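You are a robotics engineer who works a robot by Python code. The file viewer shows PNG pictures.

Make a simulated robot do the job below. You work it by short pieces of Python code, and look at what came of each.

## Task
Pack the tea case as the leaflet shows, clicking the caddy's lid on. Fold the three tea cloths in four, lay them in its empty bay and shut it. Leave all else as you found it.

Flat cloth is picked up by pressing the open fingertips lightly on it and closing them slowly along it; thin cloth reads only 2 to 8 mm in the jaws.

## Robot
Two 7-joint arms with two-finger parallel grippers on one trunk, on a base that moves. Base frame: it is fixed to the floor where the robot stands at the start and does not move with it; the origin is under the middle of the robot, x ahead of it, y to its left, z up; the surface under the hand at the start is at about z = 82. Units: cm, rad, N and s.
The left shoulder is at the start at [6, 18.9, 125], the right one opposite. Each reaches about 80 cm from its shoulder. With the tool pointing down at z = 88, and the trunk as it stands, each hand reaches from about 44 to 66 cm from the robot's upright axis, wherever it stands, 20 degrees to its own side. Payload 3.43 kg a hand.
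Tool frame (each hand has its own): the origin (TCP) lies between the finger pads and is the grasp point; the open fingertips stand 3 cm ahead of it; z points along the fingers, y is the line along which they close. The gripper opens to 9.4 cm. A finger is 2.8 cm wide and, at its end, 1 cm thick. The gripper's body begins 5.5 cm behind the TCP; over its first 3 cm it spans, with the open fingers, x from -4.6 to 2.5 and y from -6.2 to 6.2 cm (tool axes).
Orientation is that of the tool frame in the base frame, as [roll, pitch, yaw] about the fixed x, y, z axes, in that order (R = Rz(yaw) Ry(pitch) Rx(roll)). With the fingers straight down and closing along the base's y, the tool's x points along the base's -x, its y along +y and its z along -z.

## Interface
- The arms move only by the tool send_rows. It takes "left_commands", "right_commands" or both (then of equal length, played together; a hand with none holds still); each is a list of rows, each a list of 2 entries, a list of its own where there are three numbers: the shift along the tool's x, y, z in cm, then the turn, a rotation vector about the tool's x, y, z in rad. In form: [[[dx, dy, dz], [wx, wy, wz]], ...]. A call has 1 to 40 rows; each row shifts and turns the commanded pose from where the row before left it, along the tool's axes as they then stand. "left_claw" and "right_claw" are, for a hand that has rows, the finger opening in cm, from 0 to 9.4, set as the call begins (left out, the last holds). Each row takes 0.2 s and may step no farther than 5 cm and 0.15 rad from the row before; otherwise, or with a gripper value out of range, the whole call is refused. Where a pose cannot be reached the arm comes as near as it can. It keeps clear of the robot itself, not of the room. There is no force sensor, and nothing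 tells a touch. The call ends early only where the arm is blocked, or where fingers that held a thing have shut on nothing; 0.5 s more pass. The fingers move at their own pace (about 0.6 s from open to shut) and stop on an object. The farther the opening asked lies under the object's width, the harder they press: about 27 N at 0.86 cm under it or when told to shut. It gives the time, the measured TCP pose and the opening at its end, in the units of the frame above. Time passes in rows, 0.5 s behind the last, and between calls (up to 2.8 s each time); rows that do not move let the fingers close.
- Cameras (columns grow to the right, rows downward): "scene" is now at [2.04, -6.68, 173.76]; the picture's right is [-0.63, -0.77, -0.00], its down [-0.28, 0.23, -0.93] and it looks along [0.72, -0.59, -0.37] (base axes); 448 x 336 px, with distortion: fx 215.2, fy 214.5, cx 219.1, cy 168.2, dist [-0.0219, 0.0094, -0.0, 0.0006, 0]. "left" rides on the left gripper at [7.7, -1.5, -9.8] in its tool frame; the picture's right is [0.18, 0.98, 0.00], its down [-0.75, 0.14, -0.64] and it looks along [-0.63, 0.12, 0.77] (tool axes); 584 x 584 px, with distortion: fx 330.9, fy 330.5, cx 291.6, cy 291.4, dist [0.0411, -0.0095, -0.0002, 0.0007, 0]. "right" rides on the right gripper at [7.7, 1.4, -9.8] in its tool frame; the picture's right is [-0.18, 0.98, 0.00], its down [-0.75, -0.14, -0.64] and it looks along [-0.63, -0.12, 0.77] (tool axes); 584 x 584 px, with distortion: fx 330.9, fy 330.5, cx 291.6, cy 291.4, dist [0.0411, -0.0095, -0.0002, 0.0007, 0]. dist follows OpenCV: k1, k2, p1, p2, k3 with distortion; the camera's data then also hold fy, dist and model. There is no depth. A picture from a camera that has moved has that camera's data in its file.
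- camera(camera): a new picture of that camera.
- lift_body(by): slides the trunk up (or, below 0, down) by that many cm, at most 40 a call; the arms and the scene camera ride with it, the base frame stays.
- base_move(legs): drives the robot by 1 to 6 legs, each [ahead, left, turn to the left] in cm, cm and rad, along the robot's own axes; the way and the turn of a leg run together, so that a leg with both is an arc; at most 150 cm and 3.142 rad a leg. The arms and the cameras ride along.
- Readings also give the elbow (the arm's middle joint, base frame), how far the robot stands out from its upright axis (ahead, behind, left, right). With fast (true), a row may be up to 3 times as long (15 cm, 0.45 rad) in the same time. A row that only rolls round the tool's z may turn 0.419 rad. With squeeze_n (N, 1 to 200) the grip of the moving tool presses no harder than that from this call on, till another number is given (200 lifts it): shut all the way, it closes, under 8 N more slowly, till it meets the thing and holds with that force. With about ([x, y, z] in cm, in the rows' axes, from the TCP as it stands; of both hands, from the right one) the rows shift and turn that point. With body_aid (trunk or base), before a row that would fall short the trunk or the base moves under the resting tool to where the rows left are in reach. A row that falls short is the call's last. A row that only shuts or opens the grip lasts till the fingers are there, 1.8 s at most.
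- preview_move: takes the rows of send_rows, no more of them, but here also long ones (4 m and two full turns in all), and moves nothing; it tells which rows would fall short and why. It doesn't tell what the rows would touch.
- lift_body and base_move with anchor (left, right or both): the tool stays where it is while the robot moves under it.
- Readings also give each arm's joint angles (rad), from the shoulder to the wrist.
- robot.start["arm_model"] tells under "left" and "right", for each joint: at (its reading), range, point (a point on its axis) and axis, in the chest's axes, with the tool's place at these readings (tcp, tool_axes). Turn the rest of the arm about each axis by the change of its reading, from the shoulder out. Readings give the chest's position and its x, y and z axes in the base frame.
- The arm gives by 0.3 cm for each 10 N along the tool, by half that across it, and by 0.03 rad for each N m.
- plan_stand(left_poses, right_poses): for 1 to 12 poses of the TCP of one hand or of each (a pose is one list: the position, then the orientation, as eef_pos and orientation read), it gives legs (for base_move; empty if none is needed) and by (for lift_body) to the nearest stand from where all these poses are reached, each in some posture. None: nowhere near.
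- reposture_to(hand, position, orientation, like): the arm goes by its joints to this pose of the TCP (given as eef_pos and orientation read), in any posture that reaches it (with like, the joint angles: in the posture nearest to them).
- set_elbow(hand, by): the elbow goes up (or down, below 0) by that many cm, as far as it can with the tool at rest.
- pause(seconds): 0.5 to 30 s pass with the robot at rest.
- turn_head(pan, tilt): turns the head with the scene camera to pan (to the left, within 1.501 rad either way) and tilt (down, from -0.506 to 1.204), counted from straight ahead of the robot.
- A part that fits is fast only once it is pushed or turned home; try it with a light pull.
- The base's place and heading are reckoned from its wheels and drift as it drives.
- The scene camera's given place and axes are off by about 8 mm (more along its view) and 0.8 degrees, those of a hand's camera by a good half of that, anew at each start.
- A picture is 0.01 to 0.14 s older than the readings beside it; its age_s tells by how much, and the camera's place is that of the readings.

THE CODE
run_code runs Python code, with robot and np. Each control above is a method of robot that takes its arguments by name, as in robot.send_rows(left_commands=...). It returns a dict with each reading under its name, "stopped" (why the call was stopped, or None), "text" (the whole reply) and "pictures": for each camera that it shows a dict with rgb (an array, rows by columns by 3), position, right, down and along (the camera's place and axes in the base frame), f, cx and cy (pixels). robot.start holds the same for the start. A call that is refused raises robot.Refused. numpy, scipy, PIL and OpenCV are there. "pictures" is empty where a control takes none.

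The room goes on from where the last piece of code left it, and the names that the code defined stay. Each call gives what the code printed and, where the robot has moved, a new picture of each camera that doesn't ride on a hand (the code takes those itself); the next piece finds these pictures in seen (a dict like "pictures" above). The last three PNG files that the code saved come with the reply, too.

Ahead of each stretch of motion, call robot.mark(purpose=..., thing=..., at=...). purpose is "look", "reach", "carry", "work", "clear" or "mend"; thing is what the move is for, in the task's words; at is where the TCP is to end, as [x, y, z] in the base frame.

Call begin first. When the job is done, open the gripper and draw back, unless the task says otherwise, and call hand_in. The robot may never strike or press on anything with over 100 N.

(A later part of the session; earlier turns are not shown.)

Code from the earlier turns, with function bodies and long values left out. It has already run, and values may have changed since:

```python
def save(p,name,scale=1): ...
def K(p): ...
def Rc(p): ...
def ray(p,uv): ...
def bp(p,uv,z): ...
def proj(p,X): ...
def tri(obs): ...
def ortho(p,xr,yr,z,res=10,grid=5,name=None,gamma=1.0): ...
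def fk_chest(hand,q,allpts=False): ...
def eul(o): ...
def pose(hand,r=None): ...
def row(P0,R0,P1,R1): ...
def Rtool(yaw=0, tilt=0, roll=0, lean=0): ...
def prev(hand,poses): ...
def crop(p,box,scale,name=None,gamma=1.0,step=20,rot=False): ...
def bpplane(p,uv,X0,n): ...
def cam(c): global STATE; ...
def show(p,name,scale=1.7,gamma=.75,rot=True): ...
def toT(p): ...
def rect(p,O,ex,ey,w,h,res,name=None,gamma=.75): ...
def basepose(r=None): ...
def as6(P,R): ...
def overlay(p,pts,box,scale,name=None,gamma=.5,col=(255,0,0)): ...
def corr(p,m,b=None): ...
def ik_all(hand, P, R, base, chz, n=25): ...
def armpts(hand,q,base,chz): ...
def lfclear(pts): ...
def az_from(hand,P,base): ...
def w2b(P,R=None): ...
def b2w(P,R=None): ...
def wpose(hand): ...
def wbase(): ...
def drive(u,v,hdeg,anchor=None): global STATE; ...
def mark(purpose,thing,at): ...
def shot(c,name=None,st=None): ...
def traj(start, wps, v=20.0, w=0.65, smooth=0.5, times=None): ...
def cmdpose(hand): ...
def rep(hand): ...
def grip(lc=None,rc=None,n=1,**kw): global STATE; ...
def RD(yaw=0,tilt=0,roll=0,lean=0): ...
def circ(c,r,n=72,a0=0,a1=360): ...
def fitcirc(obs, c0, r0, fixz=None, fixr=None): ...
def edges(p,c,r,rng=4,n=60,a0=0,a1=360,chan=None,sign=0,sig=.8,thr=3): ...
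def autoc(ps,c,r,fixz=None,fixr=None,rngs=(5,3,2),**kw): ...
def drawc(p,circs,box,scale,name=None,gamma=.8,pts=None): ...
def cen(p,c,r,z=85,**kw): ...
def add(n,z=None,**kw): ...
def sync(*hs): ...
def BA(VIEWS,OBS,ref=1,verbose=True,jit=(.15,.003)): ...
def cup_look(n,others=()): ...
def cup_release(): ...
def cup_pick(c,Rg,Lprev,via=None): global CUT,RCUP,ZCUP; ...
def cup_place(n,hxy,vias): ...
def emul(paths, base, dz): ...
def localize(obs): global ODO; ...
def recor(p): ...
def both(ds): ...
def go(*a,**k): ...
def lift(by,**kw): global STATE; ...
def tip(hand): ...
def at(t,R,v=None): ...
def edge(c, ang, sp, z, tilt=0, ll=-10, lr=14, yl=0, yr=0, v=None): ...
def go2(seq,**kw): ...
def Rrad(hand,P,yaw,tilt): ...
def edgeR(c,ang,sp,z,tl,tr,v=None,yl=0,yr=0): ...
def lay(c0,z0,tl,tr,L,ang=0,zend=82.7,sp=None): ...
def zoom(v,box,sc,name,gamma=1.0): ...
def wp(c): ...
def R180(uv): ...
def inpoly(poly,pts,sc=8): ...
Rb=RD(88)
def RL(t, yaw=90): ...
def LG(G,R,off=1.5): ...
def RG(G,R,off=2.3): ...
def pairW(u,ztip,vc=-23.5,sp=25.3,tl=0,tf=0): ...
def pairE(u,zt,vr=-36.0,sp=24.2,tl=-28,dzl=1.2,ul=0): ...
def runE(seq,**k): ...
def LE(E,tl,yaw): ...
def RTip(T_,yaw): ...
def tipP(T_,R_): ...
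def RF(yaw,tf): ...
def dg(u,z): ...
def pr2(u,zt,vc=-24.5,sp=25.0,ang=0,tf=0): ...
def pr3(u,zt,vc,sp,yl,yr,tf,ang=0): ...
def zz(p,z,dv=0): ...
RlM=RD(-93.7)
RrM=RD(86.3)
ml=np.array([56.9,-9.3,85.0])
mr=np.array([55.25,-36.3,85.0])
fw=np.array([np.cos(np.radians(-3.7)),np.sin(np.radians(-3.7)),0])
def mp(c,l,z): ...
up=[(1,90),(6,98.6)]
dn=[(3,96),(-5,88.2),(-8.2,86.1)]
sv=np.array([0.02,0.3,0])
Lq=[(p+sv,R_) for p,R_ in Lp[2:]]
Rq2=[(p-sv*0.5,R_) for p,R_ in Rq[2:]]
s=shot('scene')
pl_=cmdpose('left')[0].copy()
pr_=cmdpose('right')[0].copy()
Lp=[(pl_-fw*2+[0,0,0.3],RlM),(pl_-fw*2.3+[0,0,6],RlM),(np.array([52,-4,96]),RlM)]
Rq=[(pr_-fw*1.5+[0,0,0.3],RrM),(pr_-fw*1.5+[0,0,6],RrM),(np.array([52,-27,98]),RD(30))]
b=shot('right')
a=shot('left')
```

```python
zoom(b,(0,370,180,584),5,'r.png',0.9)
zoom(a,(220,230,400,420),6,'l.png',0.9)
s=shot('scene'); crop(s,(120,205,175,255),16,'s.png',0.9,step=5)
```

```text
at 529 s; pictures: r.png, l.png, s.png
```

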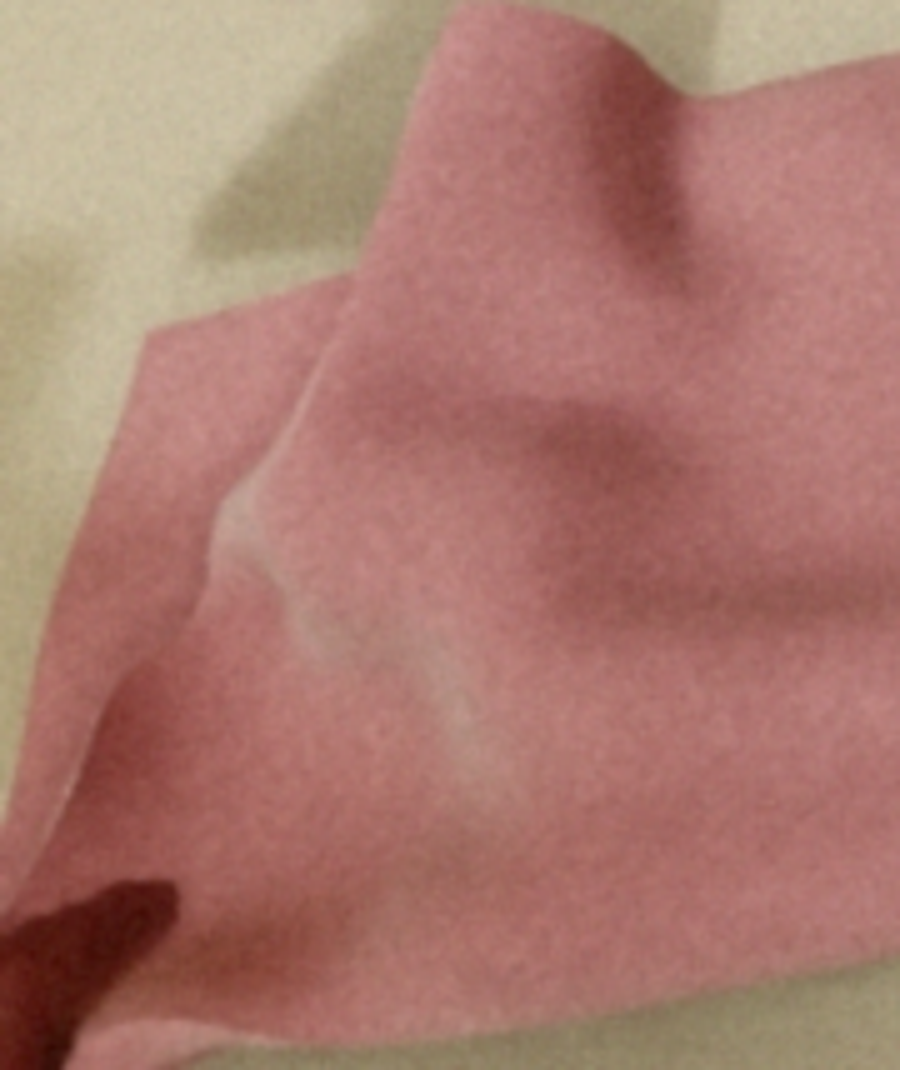

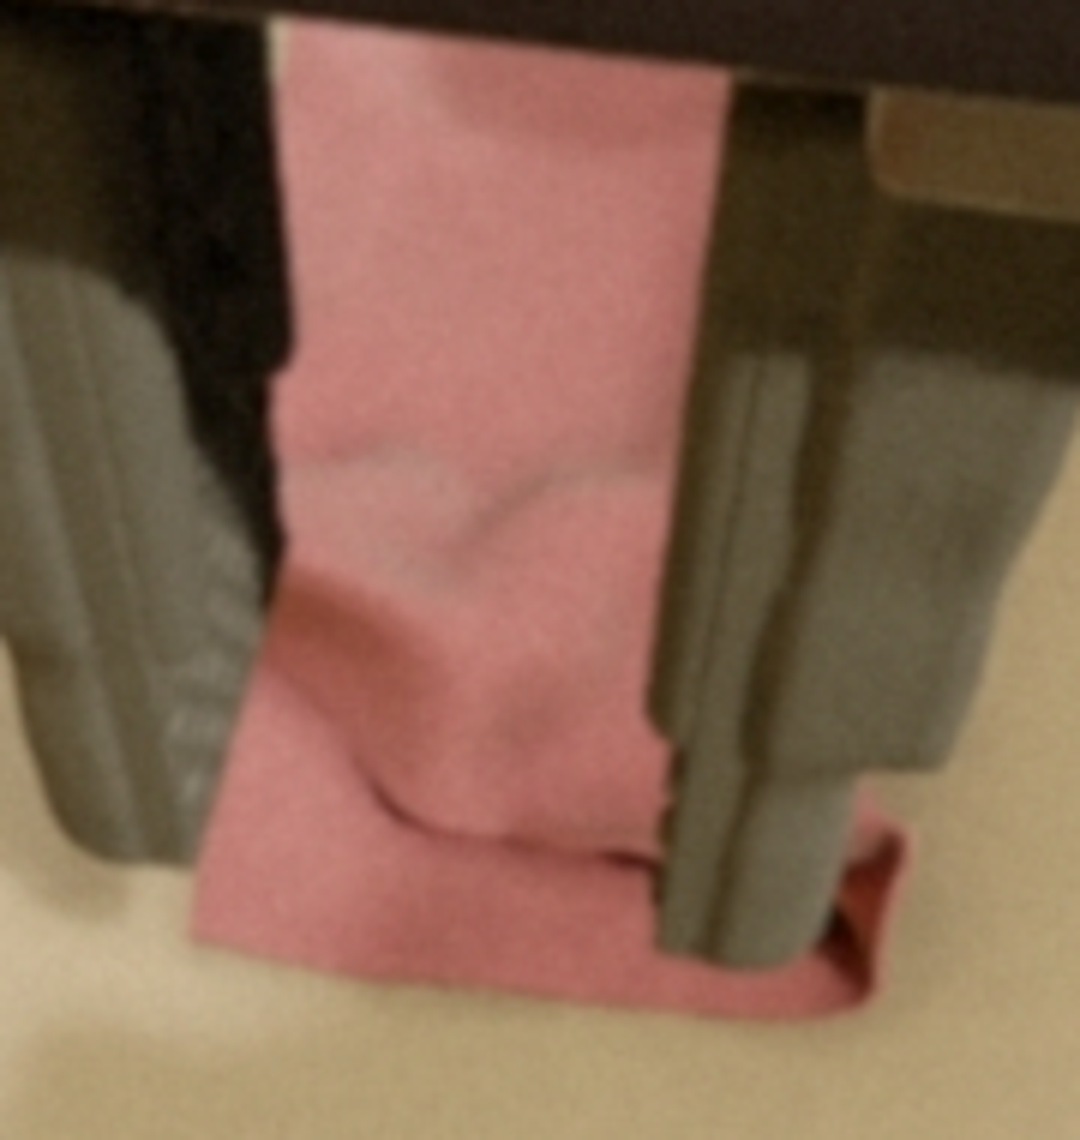

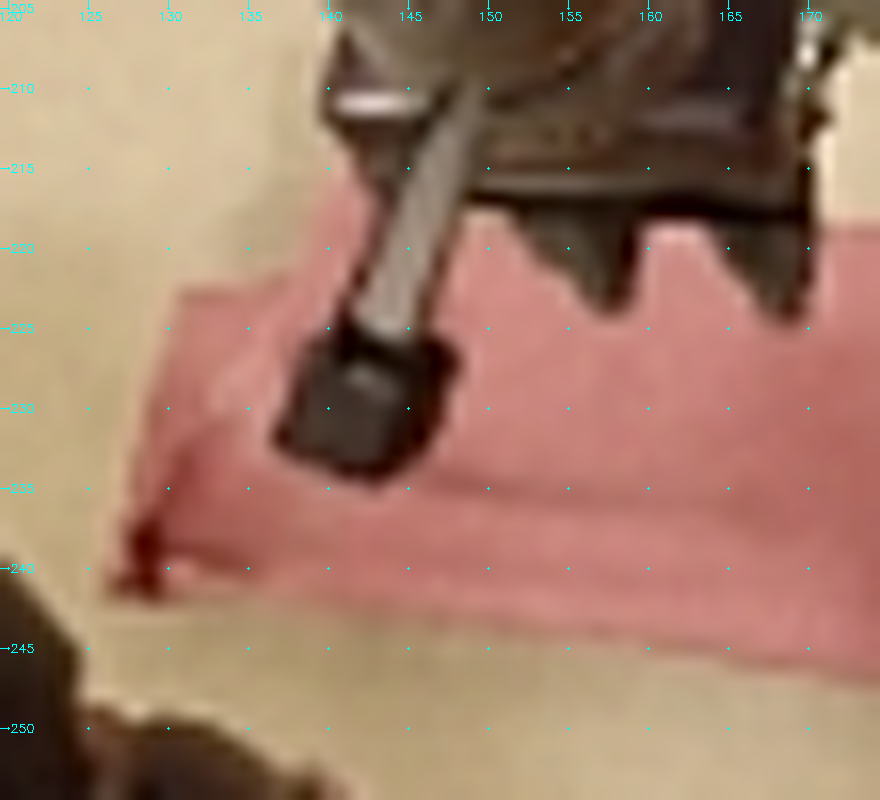

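```python
Rs=RD(-64)
ps=np.array([53.3,-6.6,85.1])
print(go(left=[(ps+[0,0,3],Rs,12),(ps,Rs,4)],dry=True))
mark('work','pink tea cloth: smooth the bunched end of the crease',ps)
r=go(left=[(ps+[0,0,3.5],Rs,12),(ps,Rs,4)])
a=shot('left'); show(a,'l0.png',1.1,0.9)
grip(lc=4.9,squeeze_n=7.5); grip(lc=6.8,squeeze_n=7.5)
a=shot('left'); show(a,'l.png',1.1,0.9)
b=shot('right'); ortho(b,(40,66),(-44,-2),82.5,res=22,grid=2,name='o.png')
```

```text
PREVIEW 11 rows: every row is in reach
False
left at [53.29 -6.63 85.38] err [-0.01 -0.03  0.28] rot [-0.3  0.3 -0.1] grip 2.99 q [ 0.66  1.27  0.14  1.77  0.01 -0.04 -1.79] elb [ 51.  -8. 133.] chest z 129.4 t 531.8
left at [53.41 -6.58 85.4 ] err [0.11 0.02 0.3 ] rot [-0.1  0.2  0. ] grip 4.88 q [ 0.66  1.27  0.14  1.77  0.05 -0.04 -1.82] elb [ 51.  -8. 133.] chest z 129.38 t 532.5
left at [53.42 -6.55 85.38] err [0.12 0.05 0.28] rot [-0.3  0.4  0. ] grip 6.75 q [ 0.66  1.27  0.13  1.77  0.05 -0.03 -1.83] elb [ 51.  -8. 133.] chest z 129.38 t 533.0
at 533 s; pictures: scene, l0.png, l.png, o.png
```

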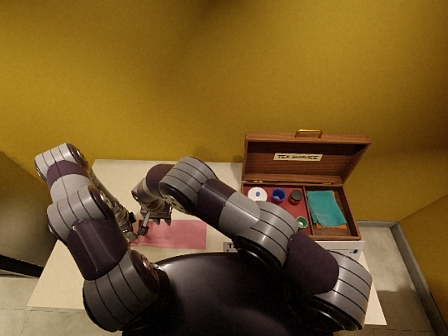

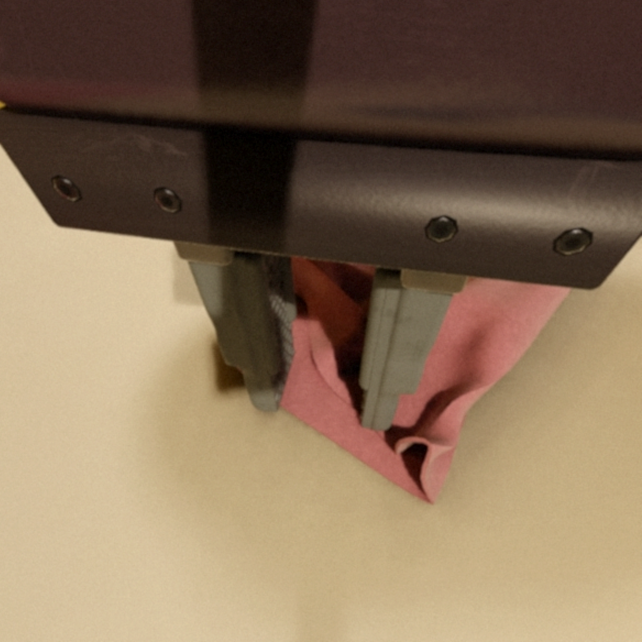

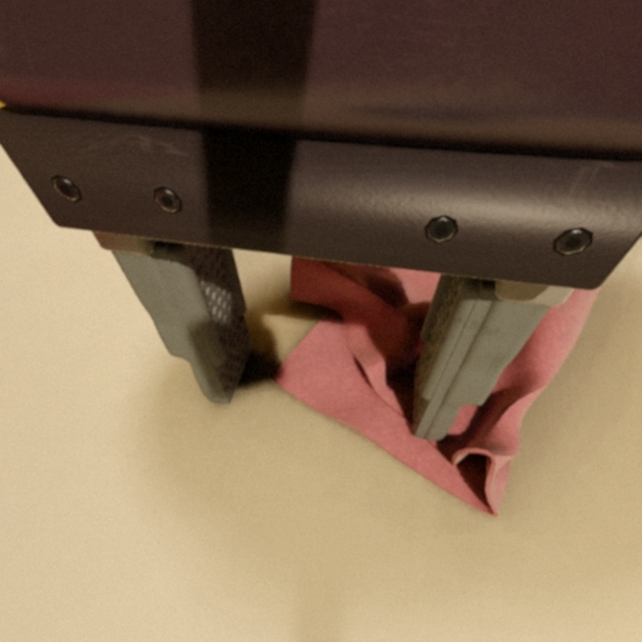

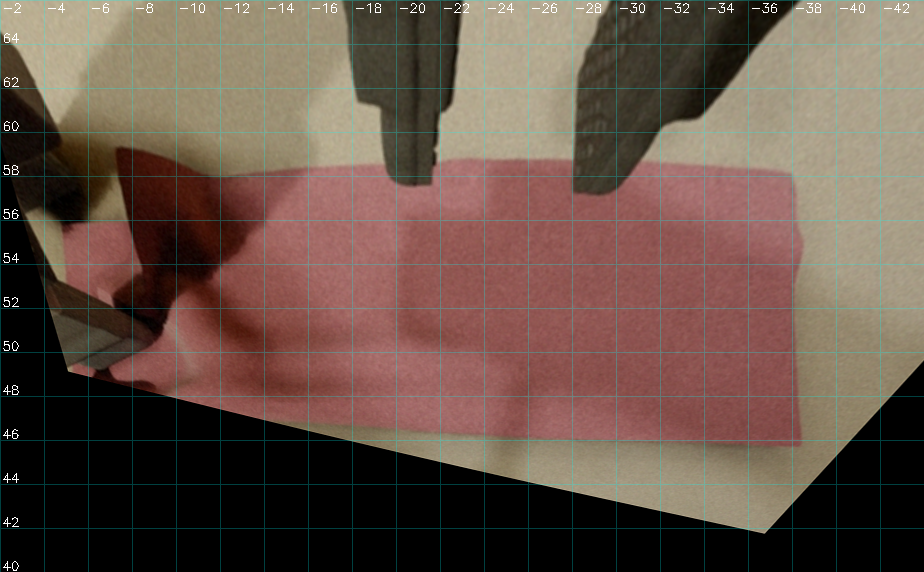

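```python
ortho(a,(42,62),(-18,0),82.4,res=44,grid=1,name='o.png',gamma=0.8)
zoom(a,(230,220,540,490),3,'l.png',0.7)
for uv,z in (((495,513),82.4),((277,382),82.4),((462,455),84.3),((500,458),84.5),((292,298),82.6),((292,258),84),((428,438),82.3),((222,402),82.3)):
    print(uv,np.round(bp(a,R180(np.array(uv)/1.1),z),1))
```

```text
(495, 513) [46.6 -6.3 82.4]
(277, 382) [55.1 -5.7 82.4]
(462, 455) [48.3 -6.4 84.3]
(500, 458) [47.4 -6.9 84.5]
(292, 298) [57.5 -9.4 82.6]
(292, 258) [ 58.2 -10.4  84. ]
(428, 438) [49.3 -7.3 82.3]
(222, 402) [56.3 -3.8 82.3]
at 533 s; pictures: o.png, l.png
```

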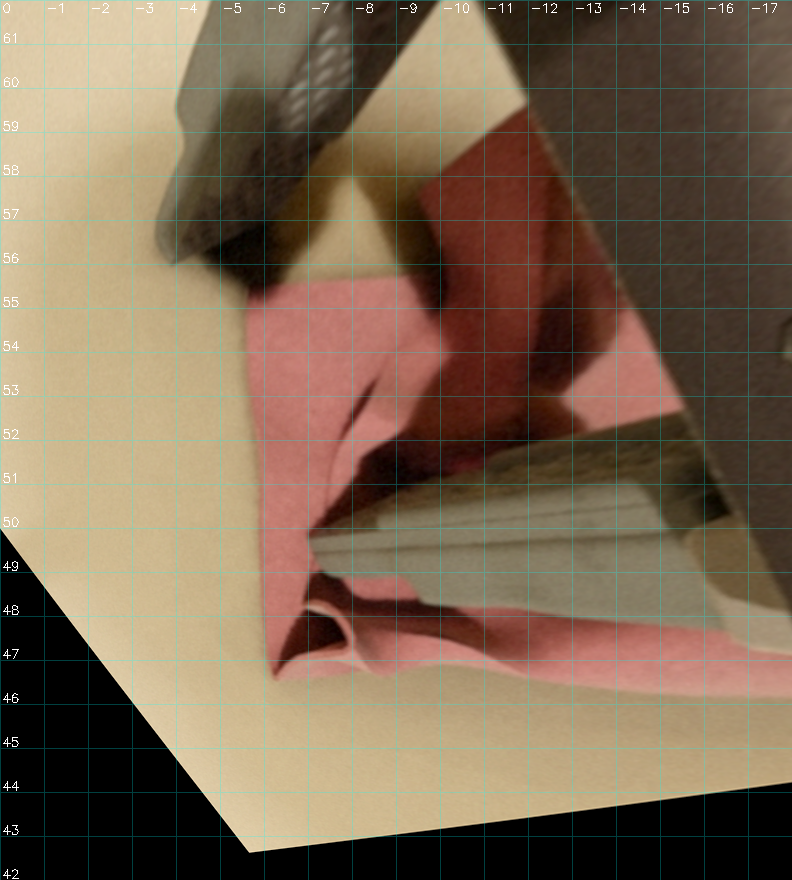

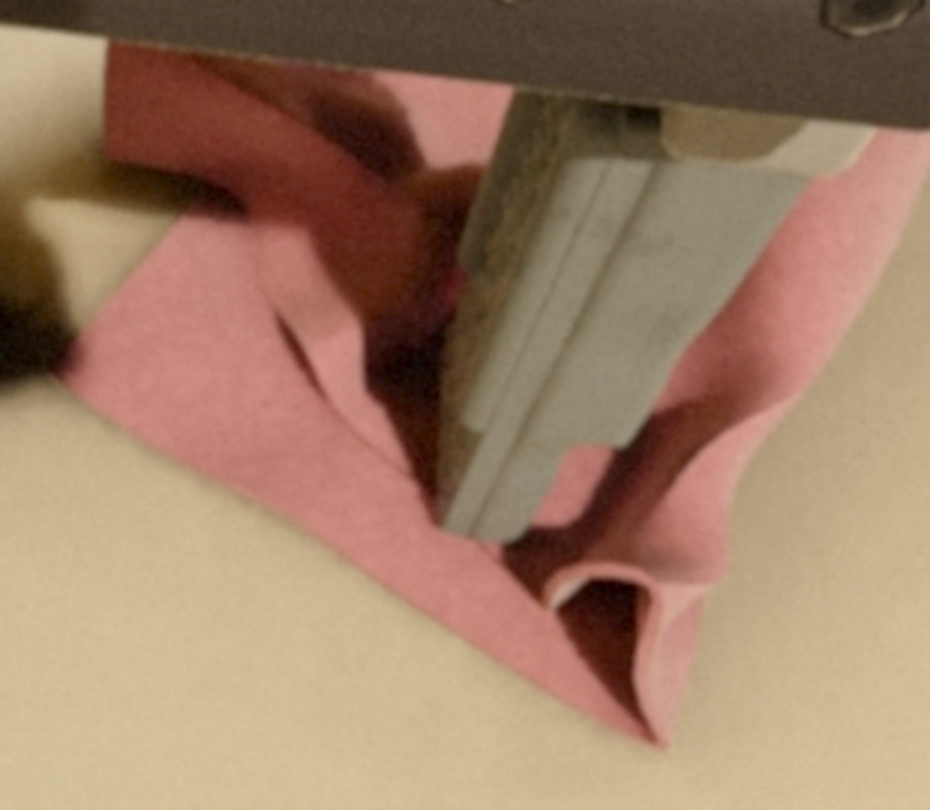

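```python
Rg=RD(-1)
pc=np.array([52.1,-21.6,85.0])
mark('reach','pink tea cloth: pinch the strip centre',pc)
pl_=cmdpose('left')[0].copy()
r=go(left=[(pl_+[0,0.5,5],Rs),(np.array([52,3,97]),RD(-80))],right=[(np.array([52.6,-22.4,95]),RD(-2)),(pc+[0,0,2.5],Rg)],rc=6.0,v=12)
b=shot('right'); ortho(b,(42,64),(-42,-2),82.5,res=22,grid=2,name='o.png')
r=go(right=[(pc,Rg,4)])
mark('work','pink tea cloth: second fold',[52.1,-21.6,104.5])
grip(rc=0,squeeze_n=7.5)
r=go(right=[(pc+[0,0,0.3],Rg,2)],rc=0,squeeze_n=200,hold=3)
b=shot('right'); show(b,'r.png',1.2,0.9); a=shot('left'); show(a,'l.png',1.2,0.9)
```

```text
left at [51.94  3.02 96.97] err [-0.06  0.02 -0.03] rot [-0.1 -0.1  0.2] grip 6.78 q [ 0.87  1.    0.04  1.83  0.    0.26 -2.27] elb [ 45.  -5. 143.] chest z 129.38 t 535.5
right at [ 51.99 -21.49  87.46] err [-0.11  0.11 -0.04] rot [-0.2  0.  -0.1] grip 6.05 q [-1.04  1.48  0.04  1.01 -0.    0.61  1.07] elb [ 43. -38. 128.] chest z 129.38 t 535.5
right at [ 52.02 -21.43  85.35] err [-0.08  0.17  0.35] rot [ 0.2 -0.1 -0. ] grip 6.03 q [-1.04  1.56  0.03  0.93  0.    0.62  1.06] elb [ 43. -38. 126.] chest z 129.39 t 536.9
right at [ 52.04 -21.41  85.35] err [-0.06  0.19  0.35] rot [ 0.3  0.2 -0. ] grip 0.48 q [-1.04  1.56  0.03  0.93  0.01  0.62  1.05] elb [ 43. -38. 126.] chest z 129.37 t 541.3
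right at [ 52.04 -21.48  85.38] err [-0.06  0.12  0.08] rot [ 0.2  0.3 -0. ] grip 0.4 q [-1.04  1.55  0.03  0.94  0.01  0.61  1.05] elb [ 43. -38. 126.] chest z 129.38 t 542.8
at 543 s; pictures: scene, o.png, r.png, l.png
```

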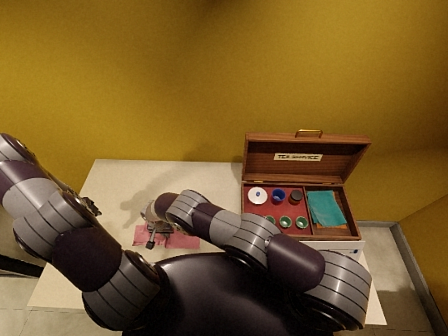

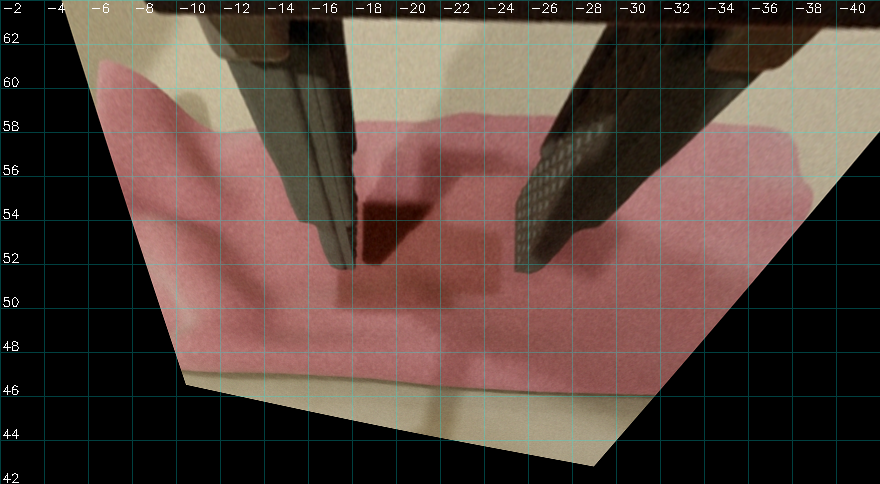

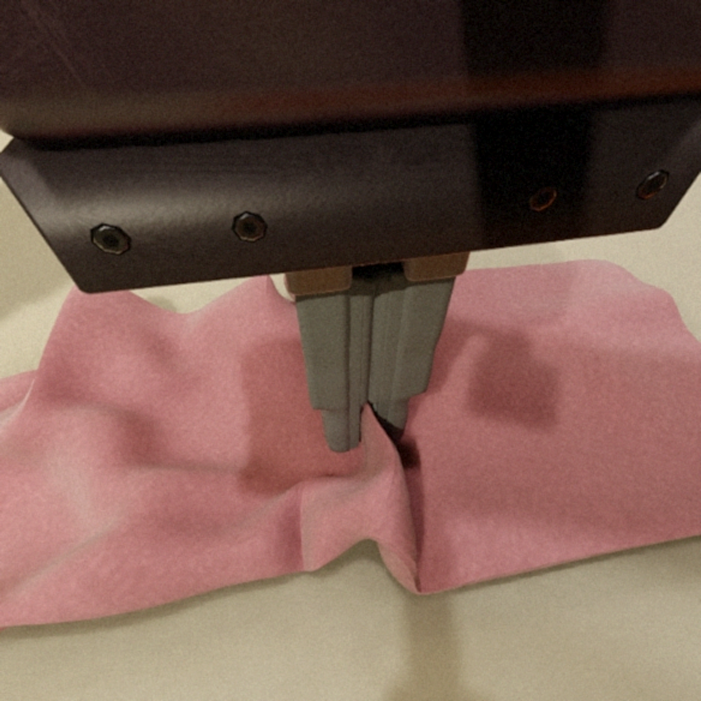

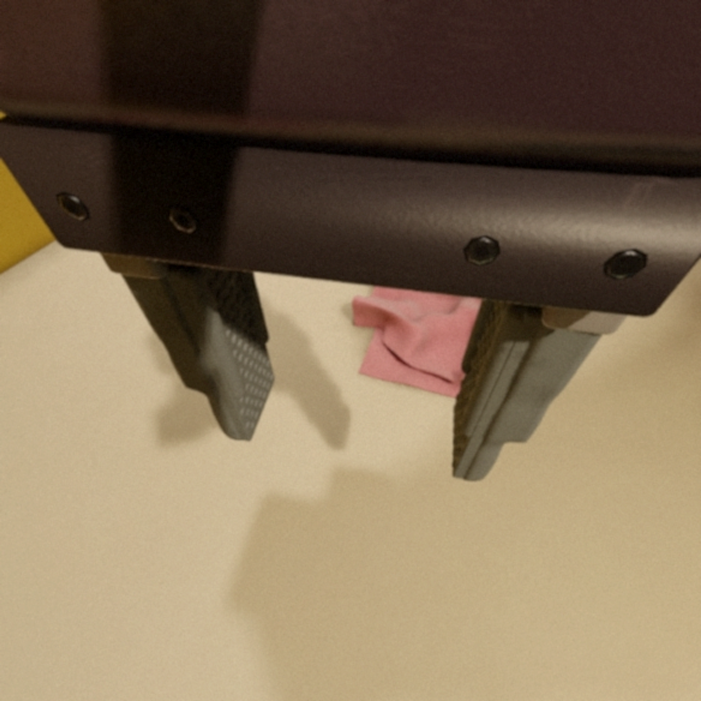

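```python
mark('carry','pink tea cloth: lift it folded in four',[55,-40,111])
r=go(right=[(np.array([52.1,-21.6,92]),Rg,7)],rc=0)
b=shot('right'); show(b,'r0.png',1.1,0.9)
r=go(right=[(np.array([52.3,-22.5,104.5]),Rg,9),(np.array([54,-30,109.5]),RD(15),9),(np.array([55,-42,111.5]),RD(55),9)],w=0.5)
b=shot('right'); show(b,'r.png',1.3,0.8)
s=shot('scene'); crop(s,(180,170,260,250),10,'s.png',0.8)
```

```text
right at [ 51.98 -21.46  91.93] err [-0.12  0.14 -0.07] rot [ 0.2  0.2 -0. ] grip 0.37 q [-1.04  1.32  0.07  1.13  0.01  0.61  1.05] elb [ 43. -38. 133.] chest z 129.38 t 544.7
right at [ 54.9  -41.88 111.55] err [-0.1   0.12  0.05] rot [ 0.1 -0.   0.1] grip 0.37 q [-0.69  0.46  0.22  1.94  0.    0.52 -0.28] elb [ 42. -53. 154.] chest z 129.38 t 549.6
at 550 s; pictures: scene, r0.png, r.png, s.png
```

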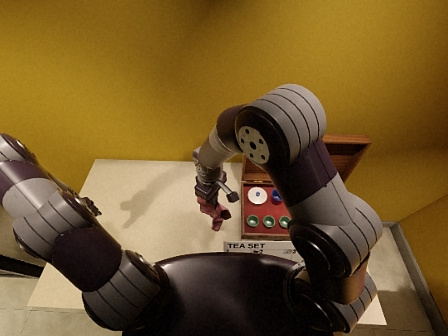

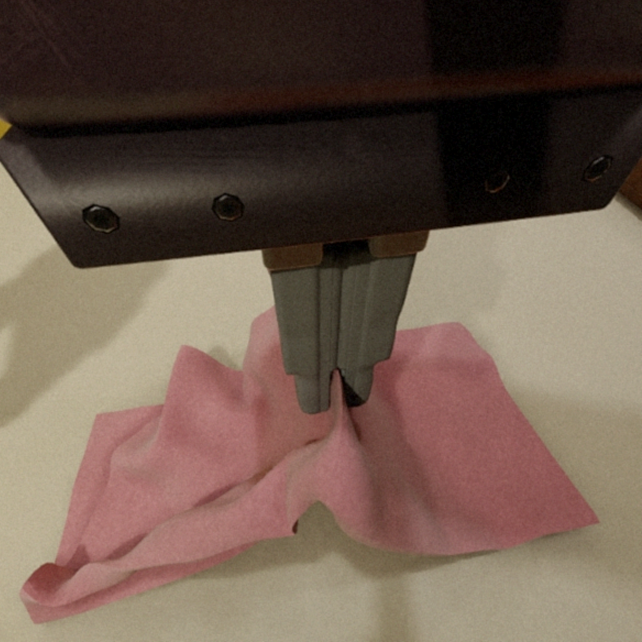

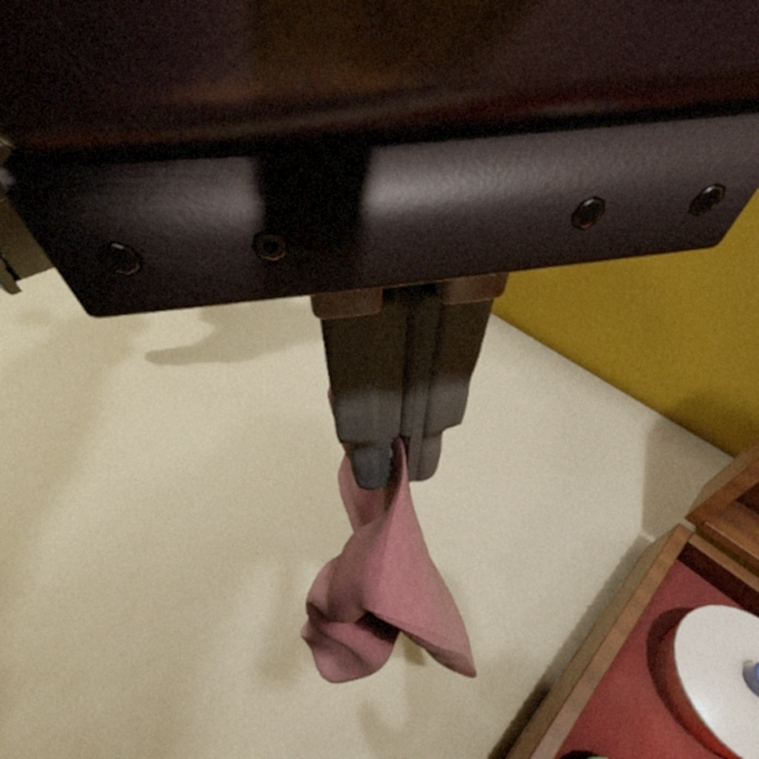

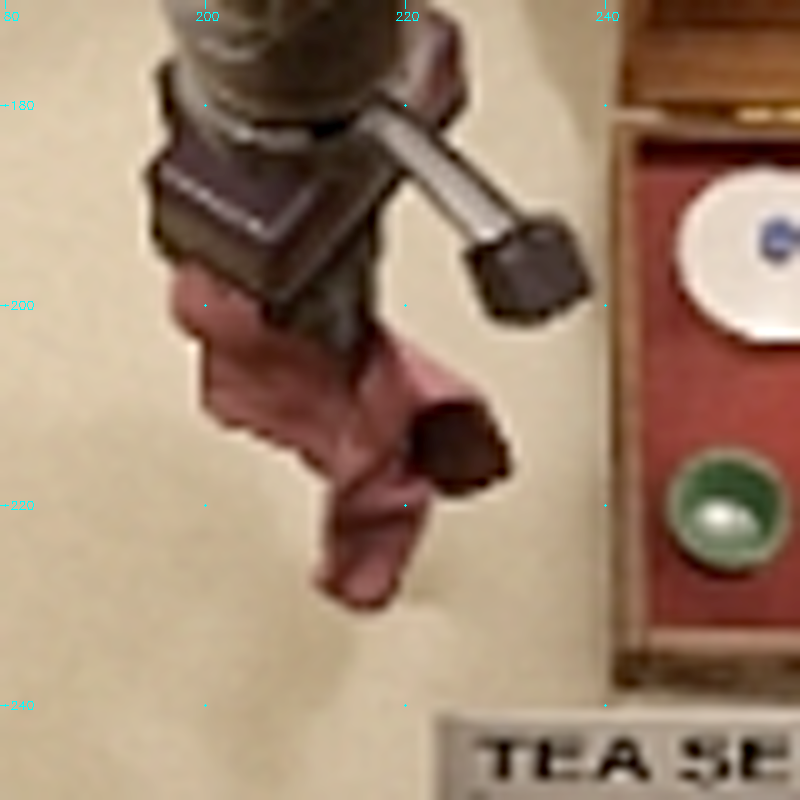

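```python
Pc=[(np.array([55,-60,112]),RD(80),11),(np.array([54.5,-78,111.5]),Rb,11),(np.array([51.7,-91,109]),Rb,9),(np.array([50.4,-91.6,104.5]),Rb,6),(np.array([50.3,-91,102]),Rb,5)]
mark('carry','pink tea cloth: into the bay',Pc[-1][0])
r=go(right=Pc,w=0.5)
b=shot('right'); show(b,'r.png',1.5,0.8)
s=shot('scene'); crop(s,(290,180,370,260),10,'s.png',0.7)
```

```text
right at [ 50.17 -90.88 102.06] err [-0.13  0.12  0.06] rot [-0.1 -0.1 -0.1] grip 0.37 q [ 0.84  0.66  0.31  1.92  0.01  0.24 -2.38] elb [ 43. -84. 148.] chest z 129.49 t 558.0
at 558 s; pictures: scene, r.png, s.png
```

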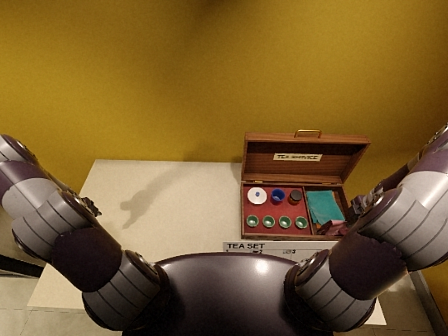

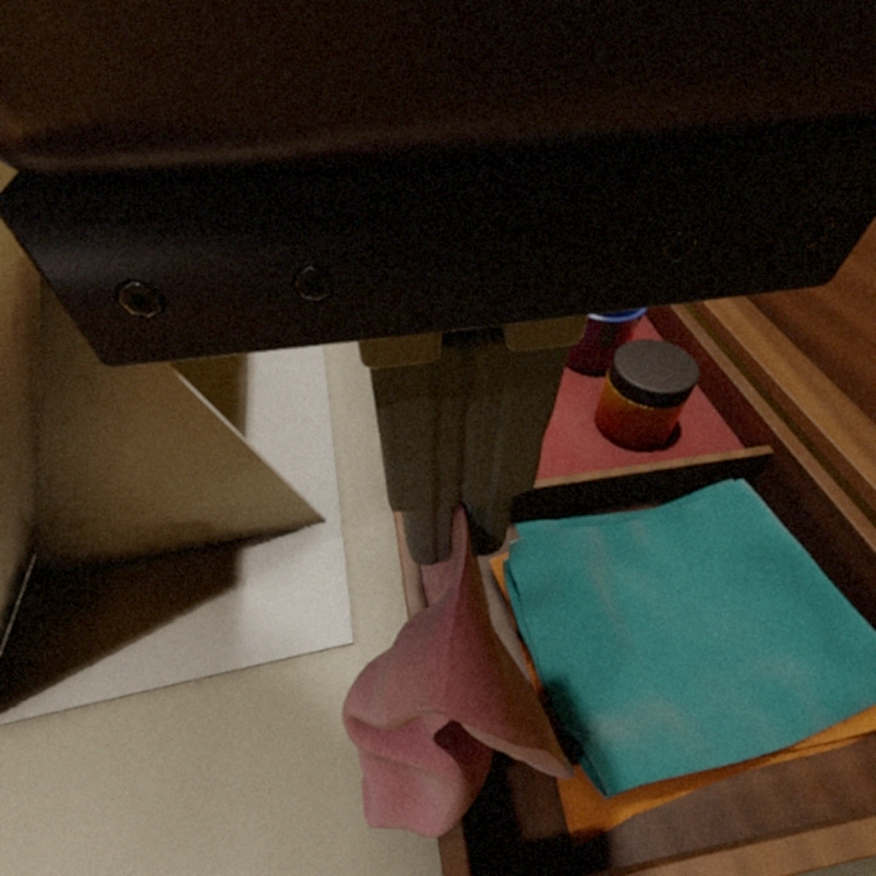

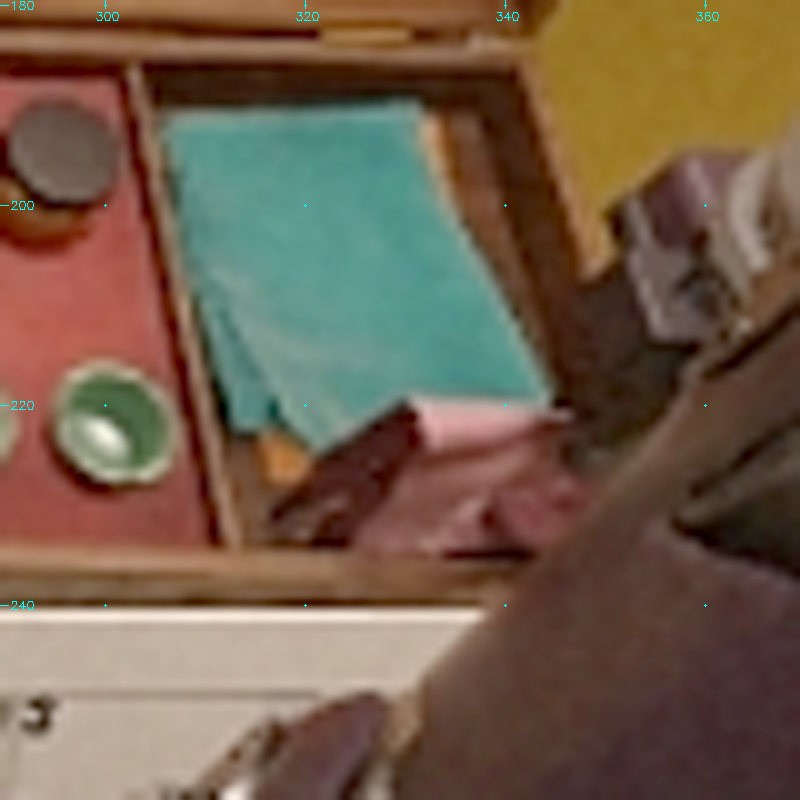

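```python
P3=[(np.array(p),Rb) for p in ([53.5,-90.7,100.6],[58.5,-91,98],[63.5,-91.2,94.3],[67,-91.3,90.8],[68.8,-91.4,88.8])]
mark('carry','pink tea cloth: lay it in the bay',P3[-1][0])
r=go(right=P3,v=7)
b=shot('right'); show(b,'r.png',1.3,0.7)
s=shot('scene'); crop(s,(290,170,370,250),10,'s.png',0.7)
```

```text
right at [ 68.67 -91.26  88.84] err [-0.13  0.14  0.04] rot [-0.  -0.2 -0.1] grip 0.4 q [ 0.56  1.38  0.11  1.08  0.    0.56 -2.1 ] elb [ 54. -82. 130.] chest z 129.46 t 562.6
at 563 s; pictures: scene, r.png, s.png
```

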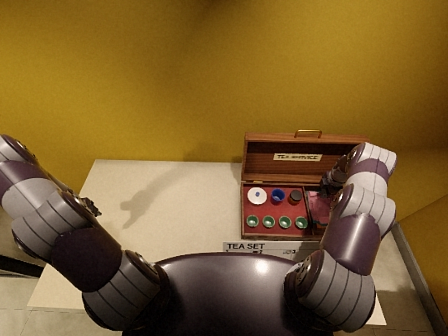

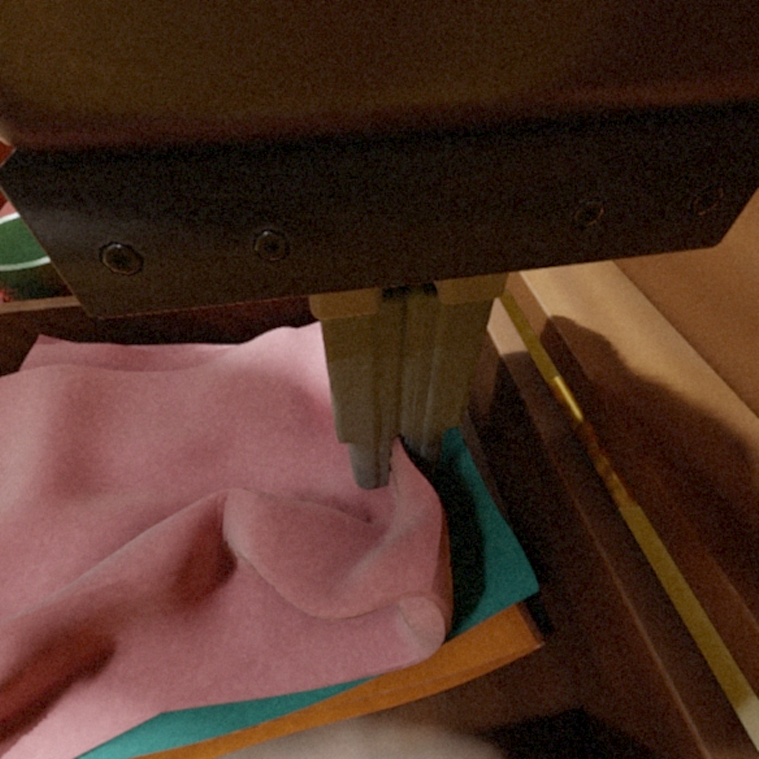

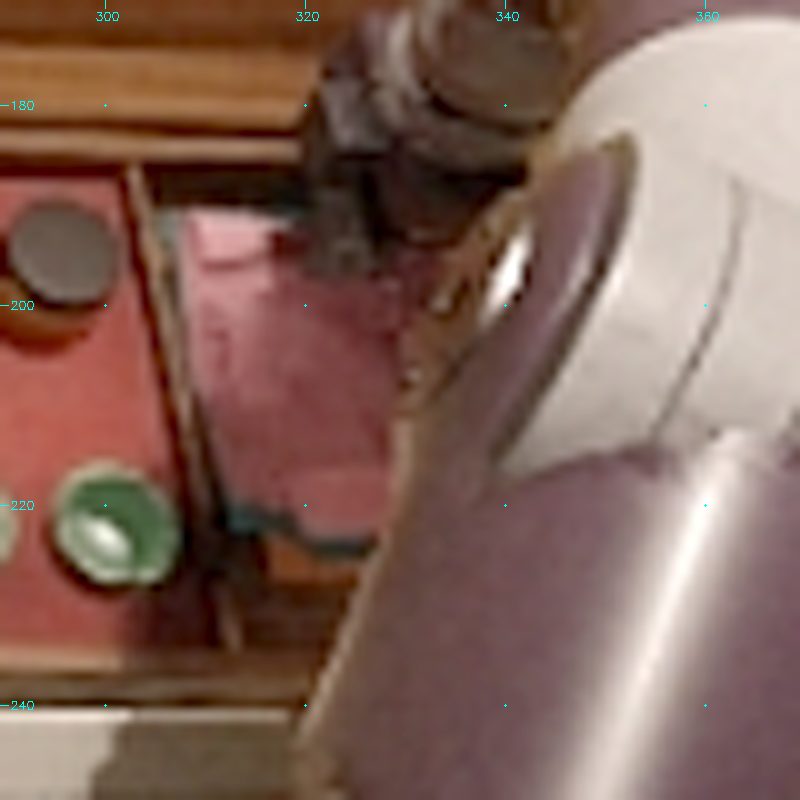

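```python
mark('clear','pink tea cloth: let go',[62,-89,101])
grip(rc=2.2,squeeze_n=20)
r=go(right=[(np.array([69.3,-91.4,89.8]),Rb,5),(np.array([69,-91.2,93]),Rb,7),(np.array([61.5,-91,101]),Rb,12)])
b=shot('right'); show(b,'r.png',1.5,0.7)
ortho(b,(48,76),(-104,-78),86,res=30,grid=2,name='o.png',gamma=0.7)
s=shot('scene'); crop(s,(290,170,370,250),10,'s.png',0.7)
```

```text
right at [ 68.69 -91.34  88.86] err [-0.11  0.06  0.06] rot [-0.  -0.1 -0.1] grip 2.2 q [ 0.56  1.38  0.11  1.08  0.    0.57 -2.1 ] elb [ 54. -82. 130.] chest z 129.46 t 563.2
right at [ 61.43 -90.83 100.98] err [-0.07  0.17 -0.02] rot [-0.1 -0.2 -0.1] grip 2.2 q [ 0.64  0.86  0.23  1.58  0.    0.46 -2.18] elb [ 49. -82. 144.] chest z 129.46 t 565.7
at 566 s; pictures: scene, r.png, o.png, s.png
```

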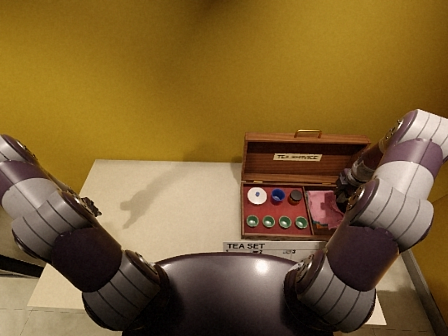

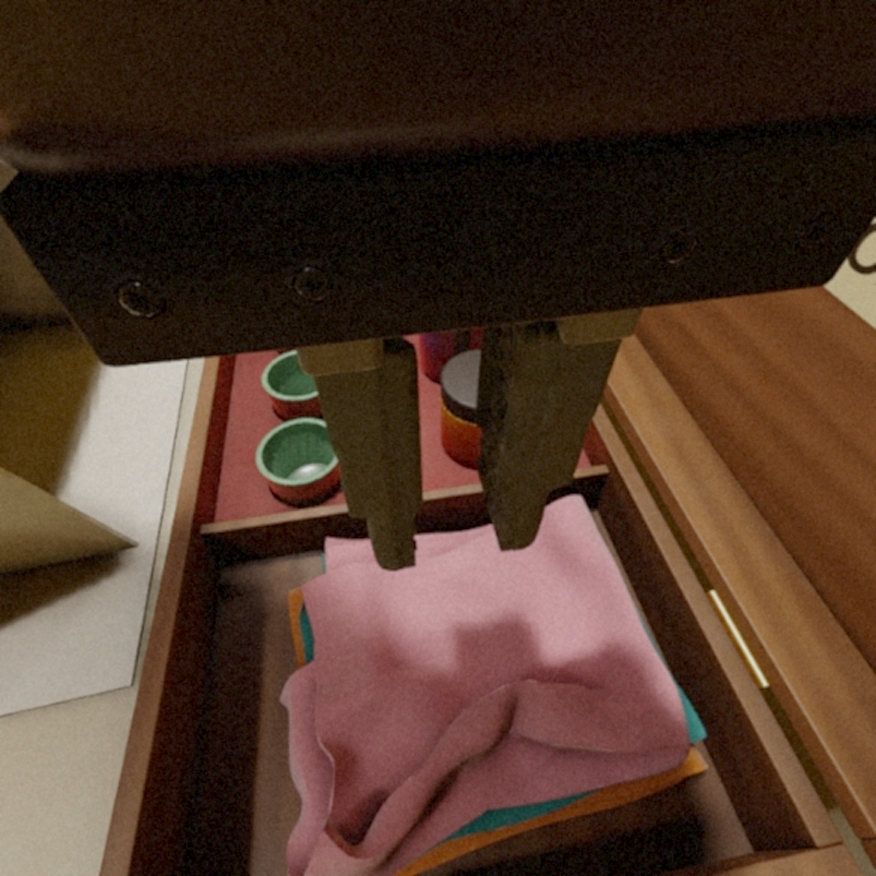

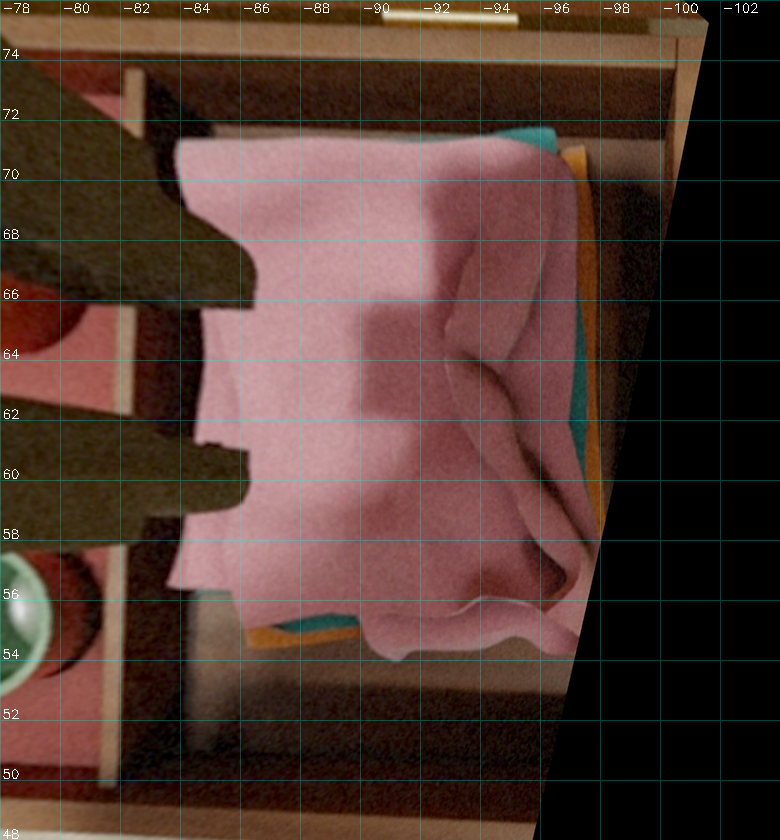

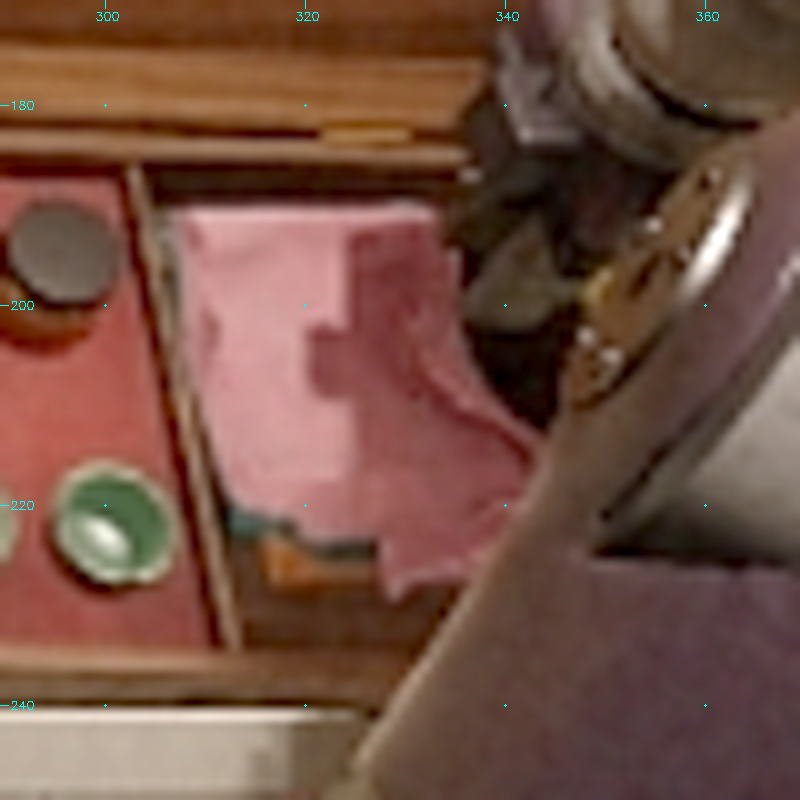

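```python
PB1=b
zoom(b,(170,330,400,584),4,'r.png',0.6)
crop(s,(305,205,350,238),20,'s.png',0.6,step=5)
for nm,p1,p2 in (('L2 corner',(282/1.5,698/1.5),(328.7,229.3)),('L1 corner',(302/1.5,585/1.5),(319.3,222.5)),('L3 corner',(325/1.5,538/1.5),(312.3,219.5)),('orange corner',(289/1.5,594/1.5),(317,228)),('back left',(580/1.5,494/1.5),(308,190.3))):
    print(nm,tri([(b,R180(p1)),(s,p2)]))
```

```text
L2 corner (array([ 53.34224972, -90.62097575,  83.41438873]), [2.7735061724700953, 0.4679678867256194])
L1 corner (array([ 55.16649161, -86.22418948,  86.21718525]), [0.18454572946979544, 0.03208778620644681])
L3 corner (array([ 56.51138624, -83.69087099,  86.09133869]), [0.7497487846552002, 0.1447005006184425])
orange corner (array([ 53.82981971, -85.59611675,  83.88470574]), [2.8905529829932135, 0.5726606422288217])
back left (array([ 70.43753532, -84.69764821,  87.14096831]), [3.7722882641777793, 0.6848951133775049])
at 566 s; pictures: r.png, s.png
```

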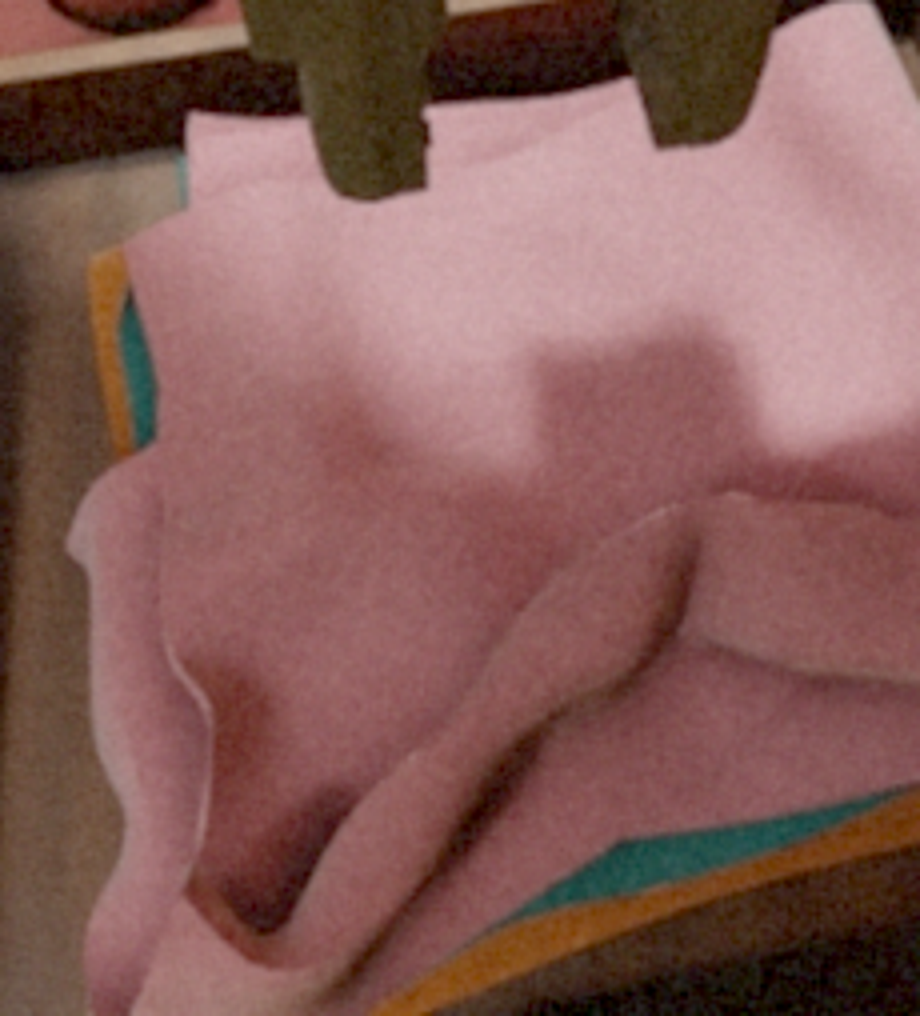

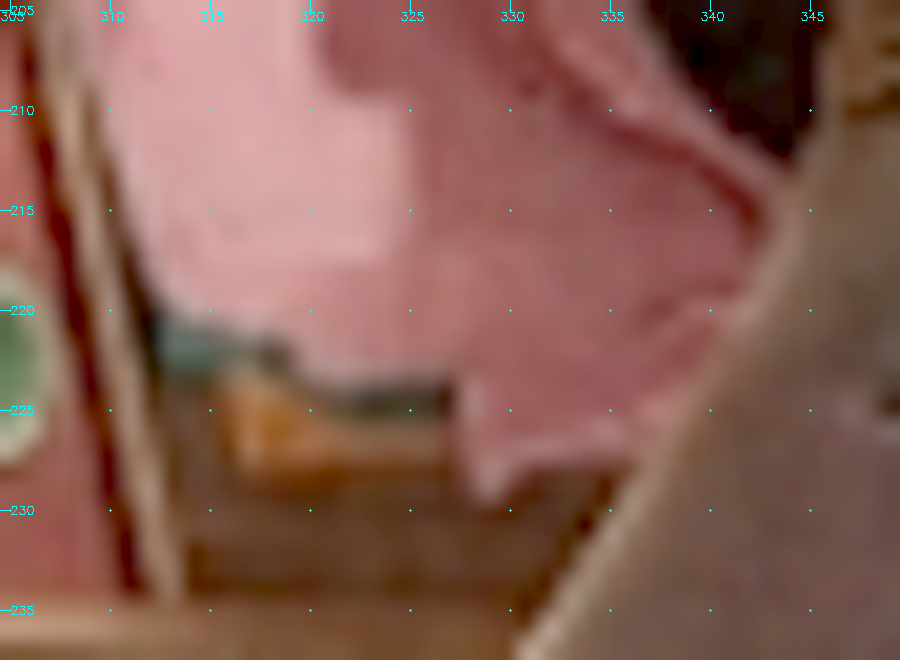

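```python
ft=bp(b,R180((137/1.5,545/1.5)),82.5); print(ft, bp(b,R180((132/1.5,686/1.5)),82.5))
print(bpplane(b,R180((0/1.5,467/1.5)),ft,np.array([0,1,0])))
for uv,z in (((186,444),85.0),((188,474),84.5),((193,458),85.5),((208,445),86),((210,470),86.2),((193,395),84.2),((199,443),84.2),((205,440),85),((193,510),84.5),((222,510),86.5)):
    print(uv,np.round(bp(b,R180(uv),z),1))
for yaw in (0,-15):
    R_=RD(yaw)
    print(go(right=[(np.array([56,-92,99]),RD(40)),(np.array([53.5,-91.7,94]),R_),(np.array([53.5,-91.7,87.7]),R_),(np.array([55,-86,89.5]),R_)],dry=True))
```

```text
[ 44.71944796 -79.59686035  82.5       ] [ 45.83872771 -87.98225172  82.5       ]
[ 42.52457998 -79.59686035  91.25716537]
(186, 444) [ 53.7 -89.5  85. ]
(188, 474) [ 53.7 -91.4  84.5]
(193, 458) [ 54.3 -90.7  85.5]
(208, 445) [ 55.4 -90.2  86. ]
(210, 470) [ 55.5 -91.9  86.2]
(193, 395) [ 54.1 -85.5  84.2]
(199, 443) [ 54.5 -89.4  84.2]
(205, 440) [ 55.1 -89.5  85. ]
(193, 510) [ 54.  -93.6  84.5]
(222, 510) [ 56.2 -94.3  86.5]
PREVIEW 18 rows: every row is in reach
False
PREVIEW 20 rows: every row is in reach
False
at 566 s; pictures: scene
```

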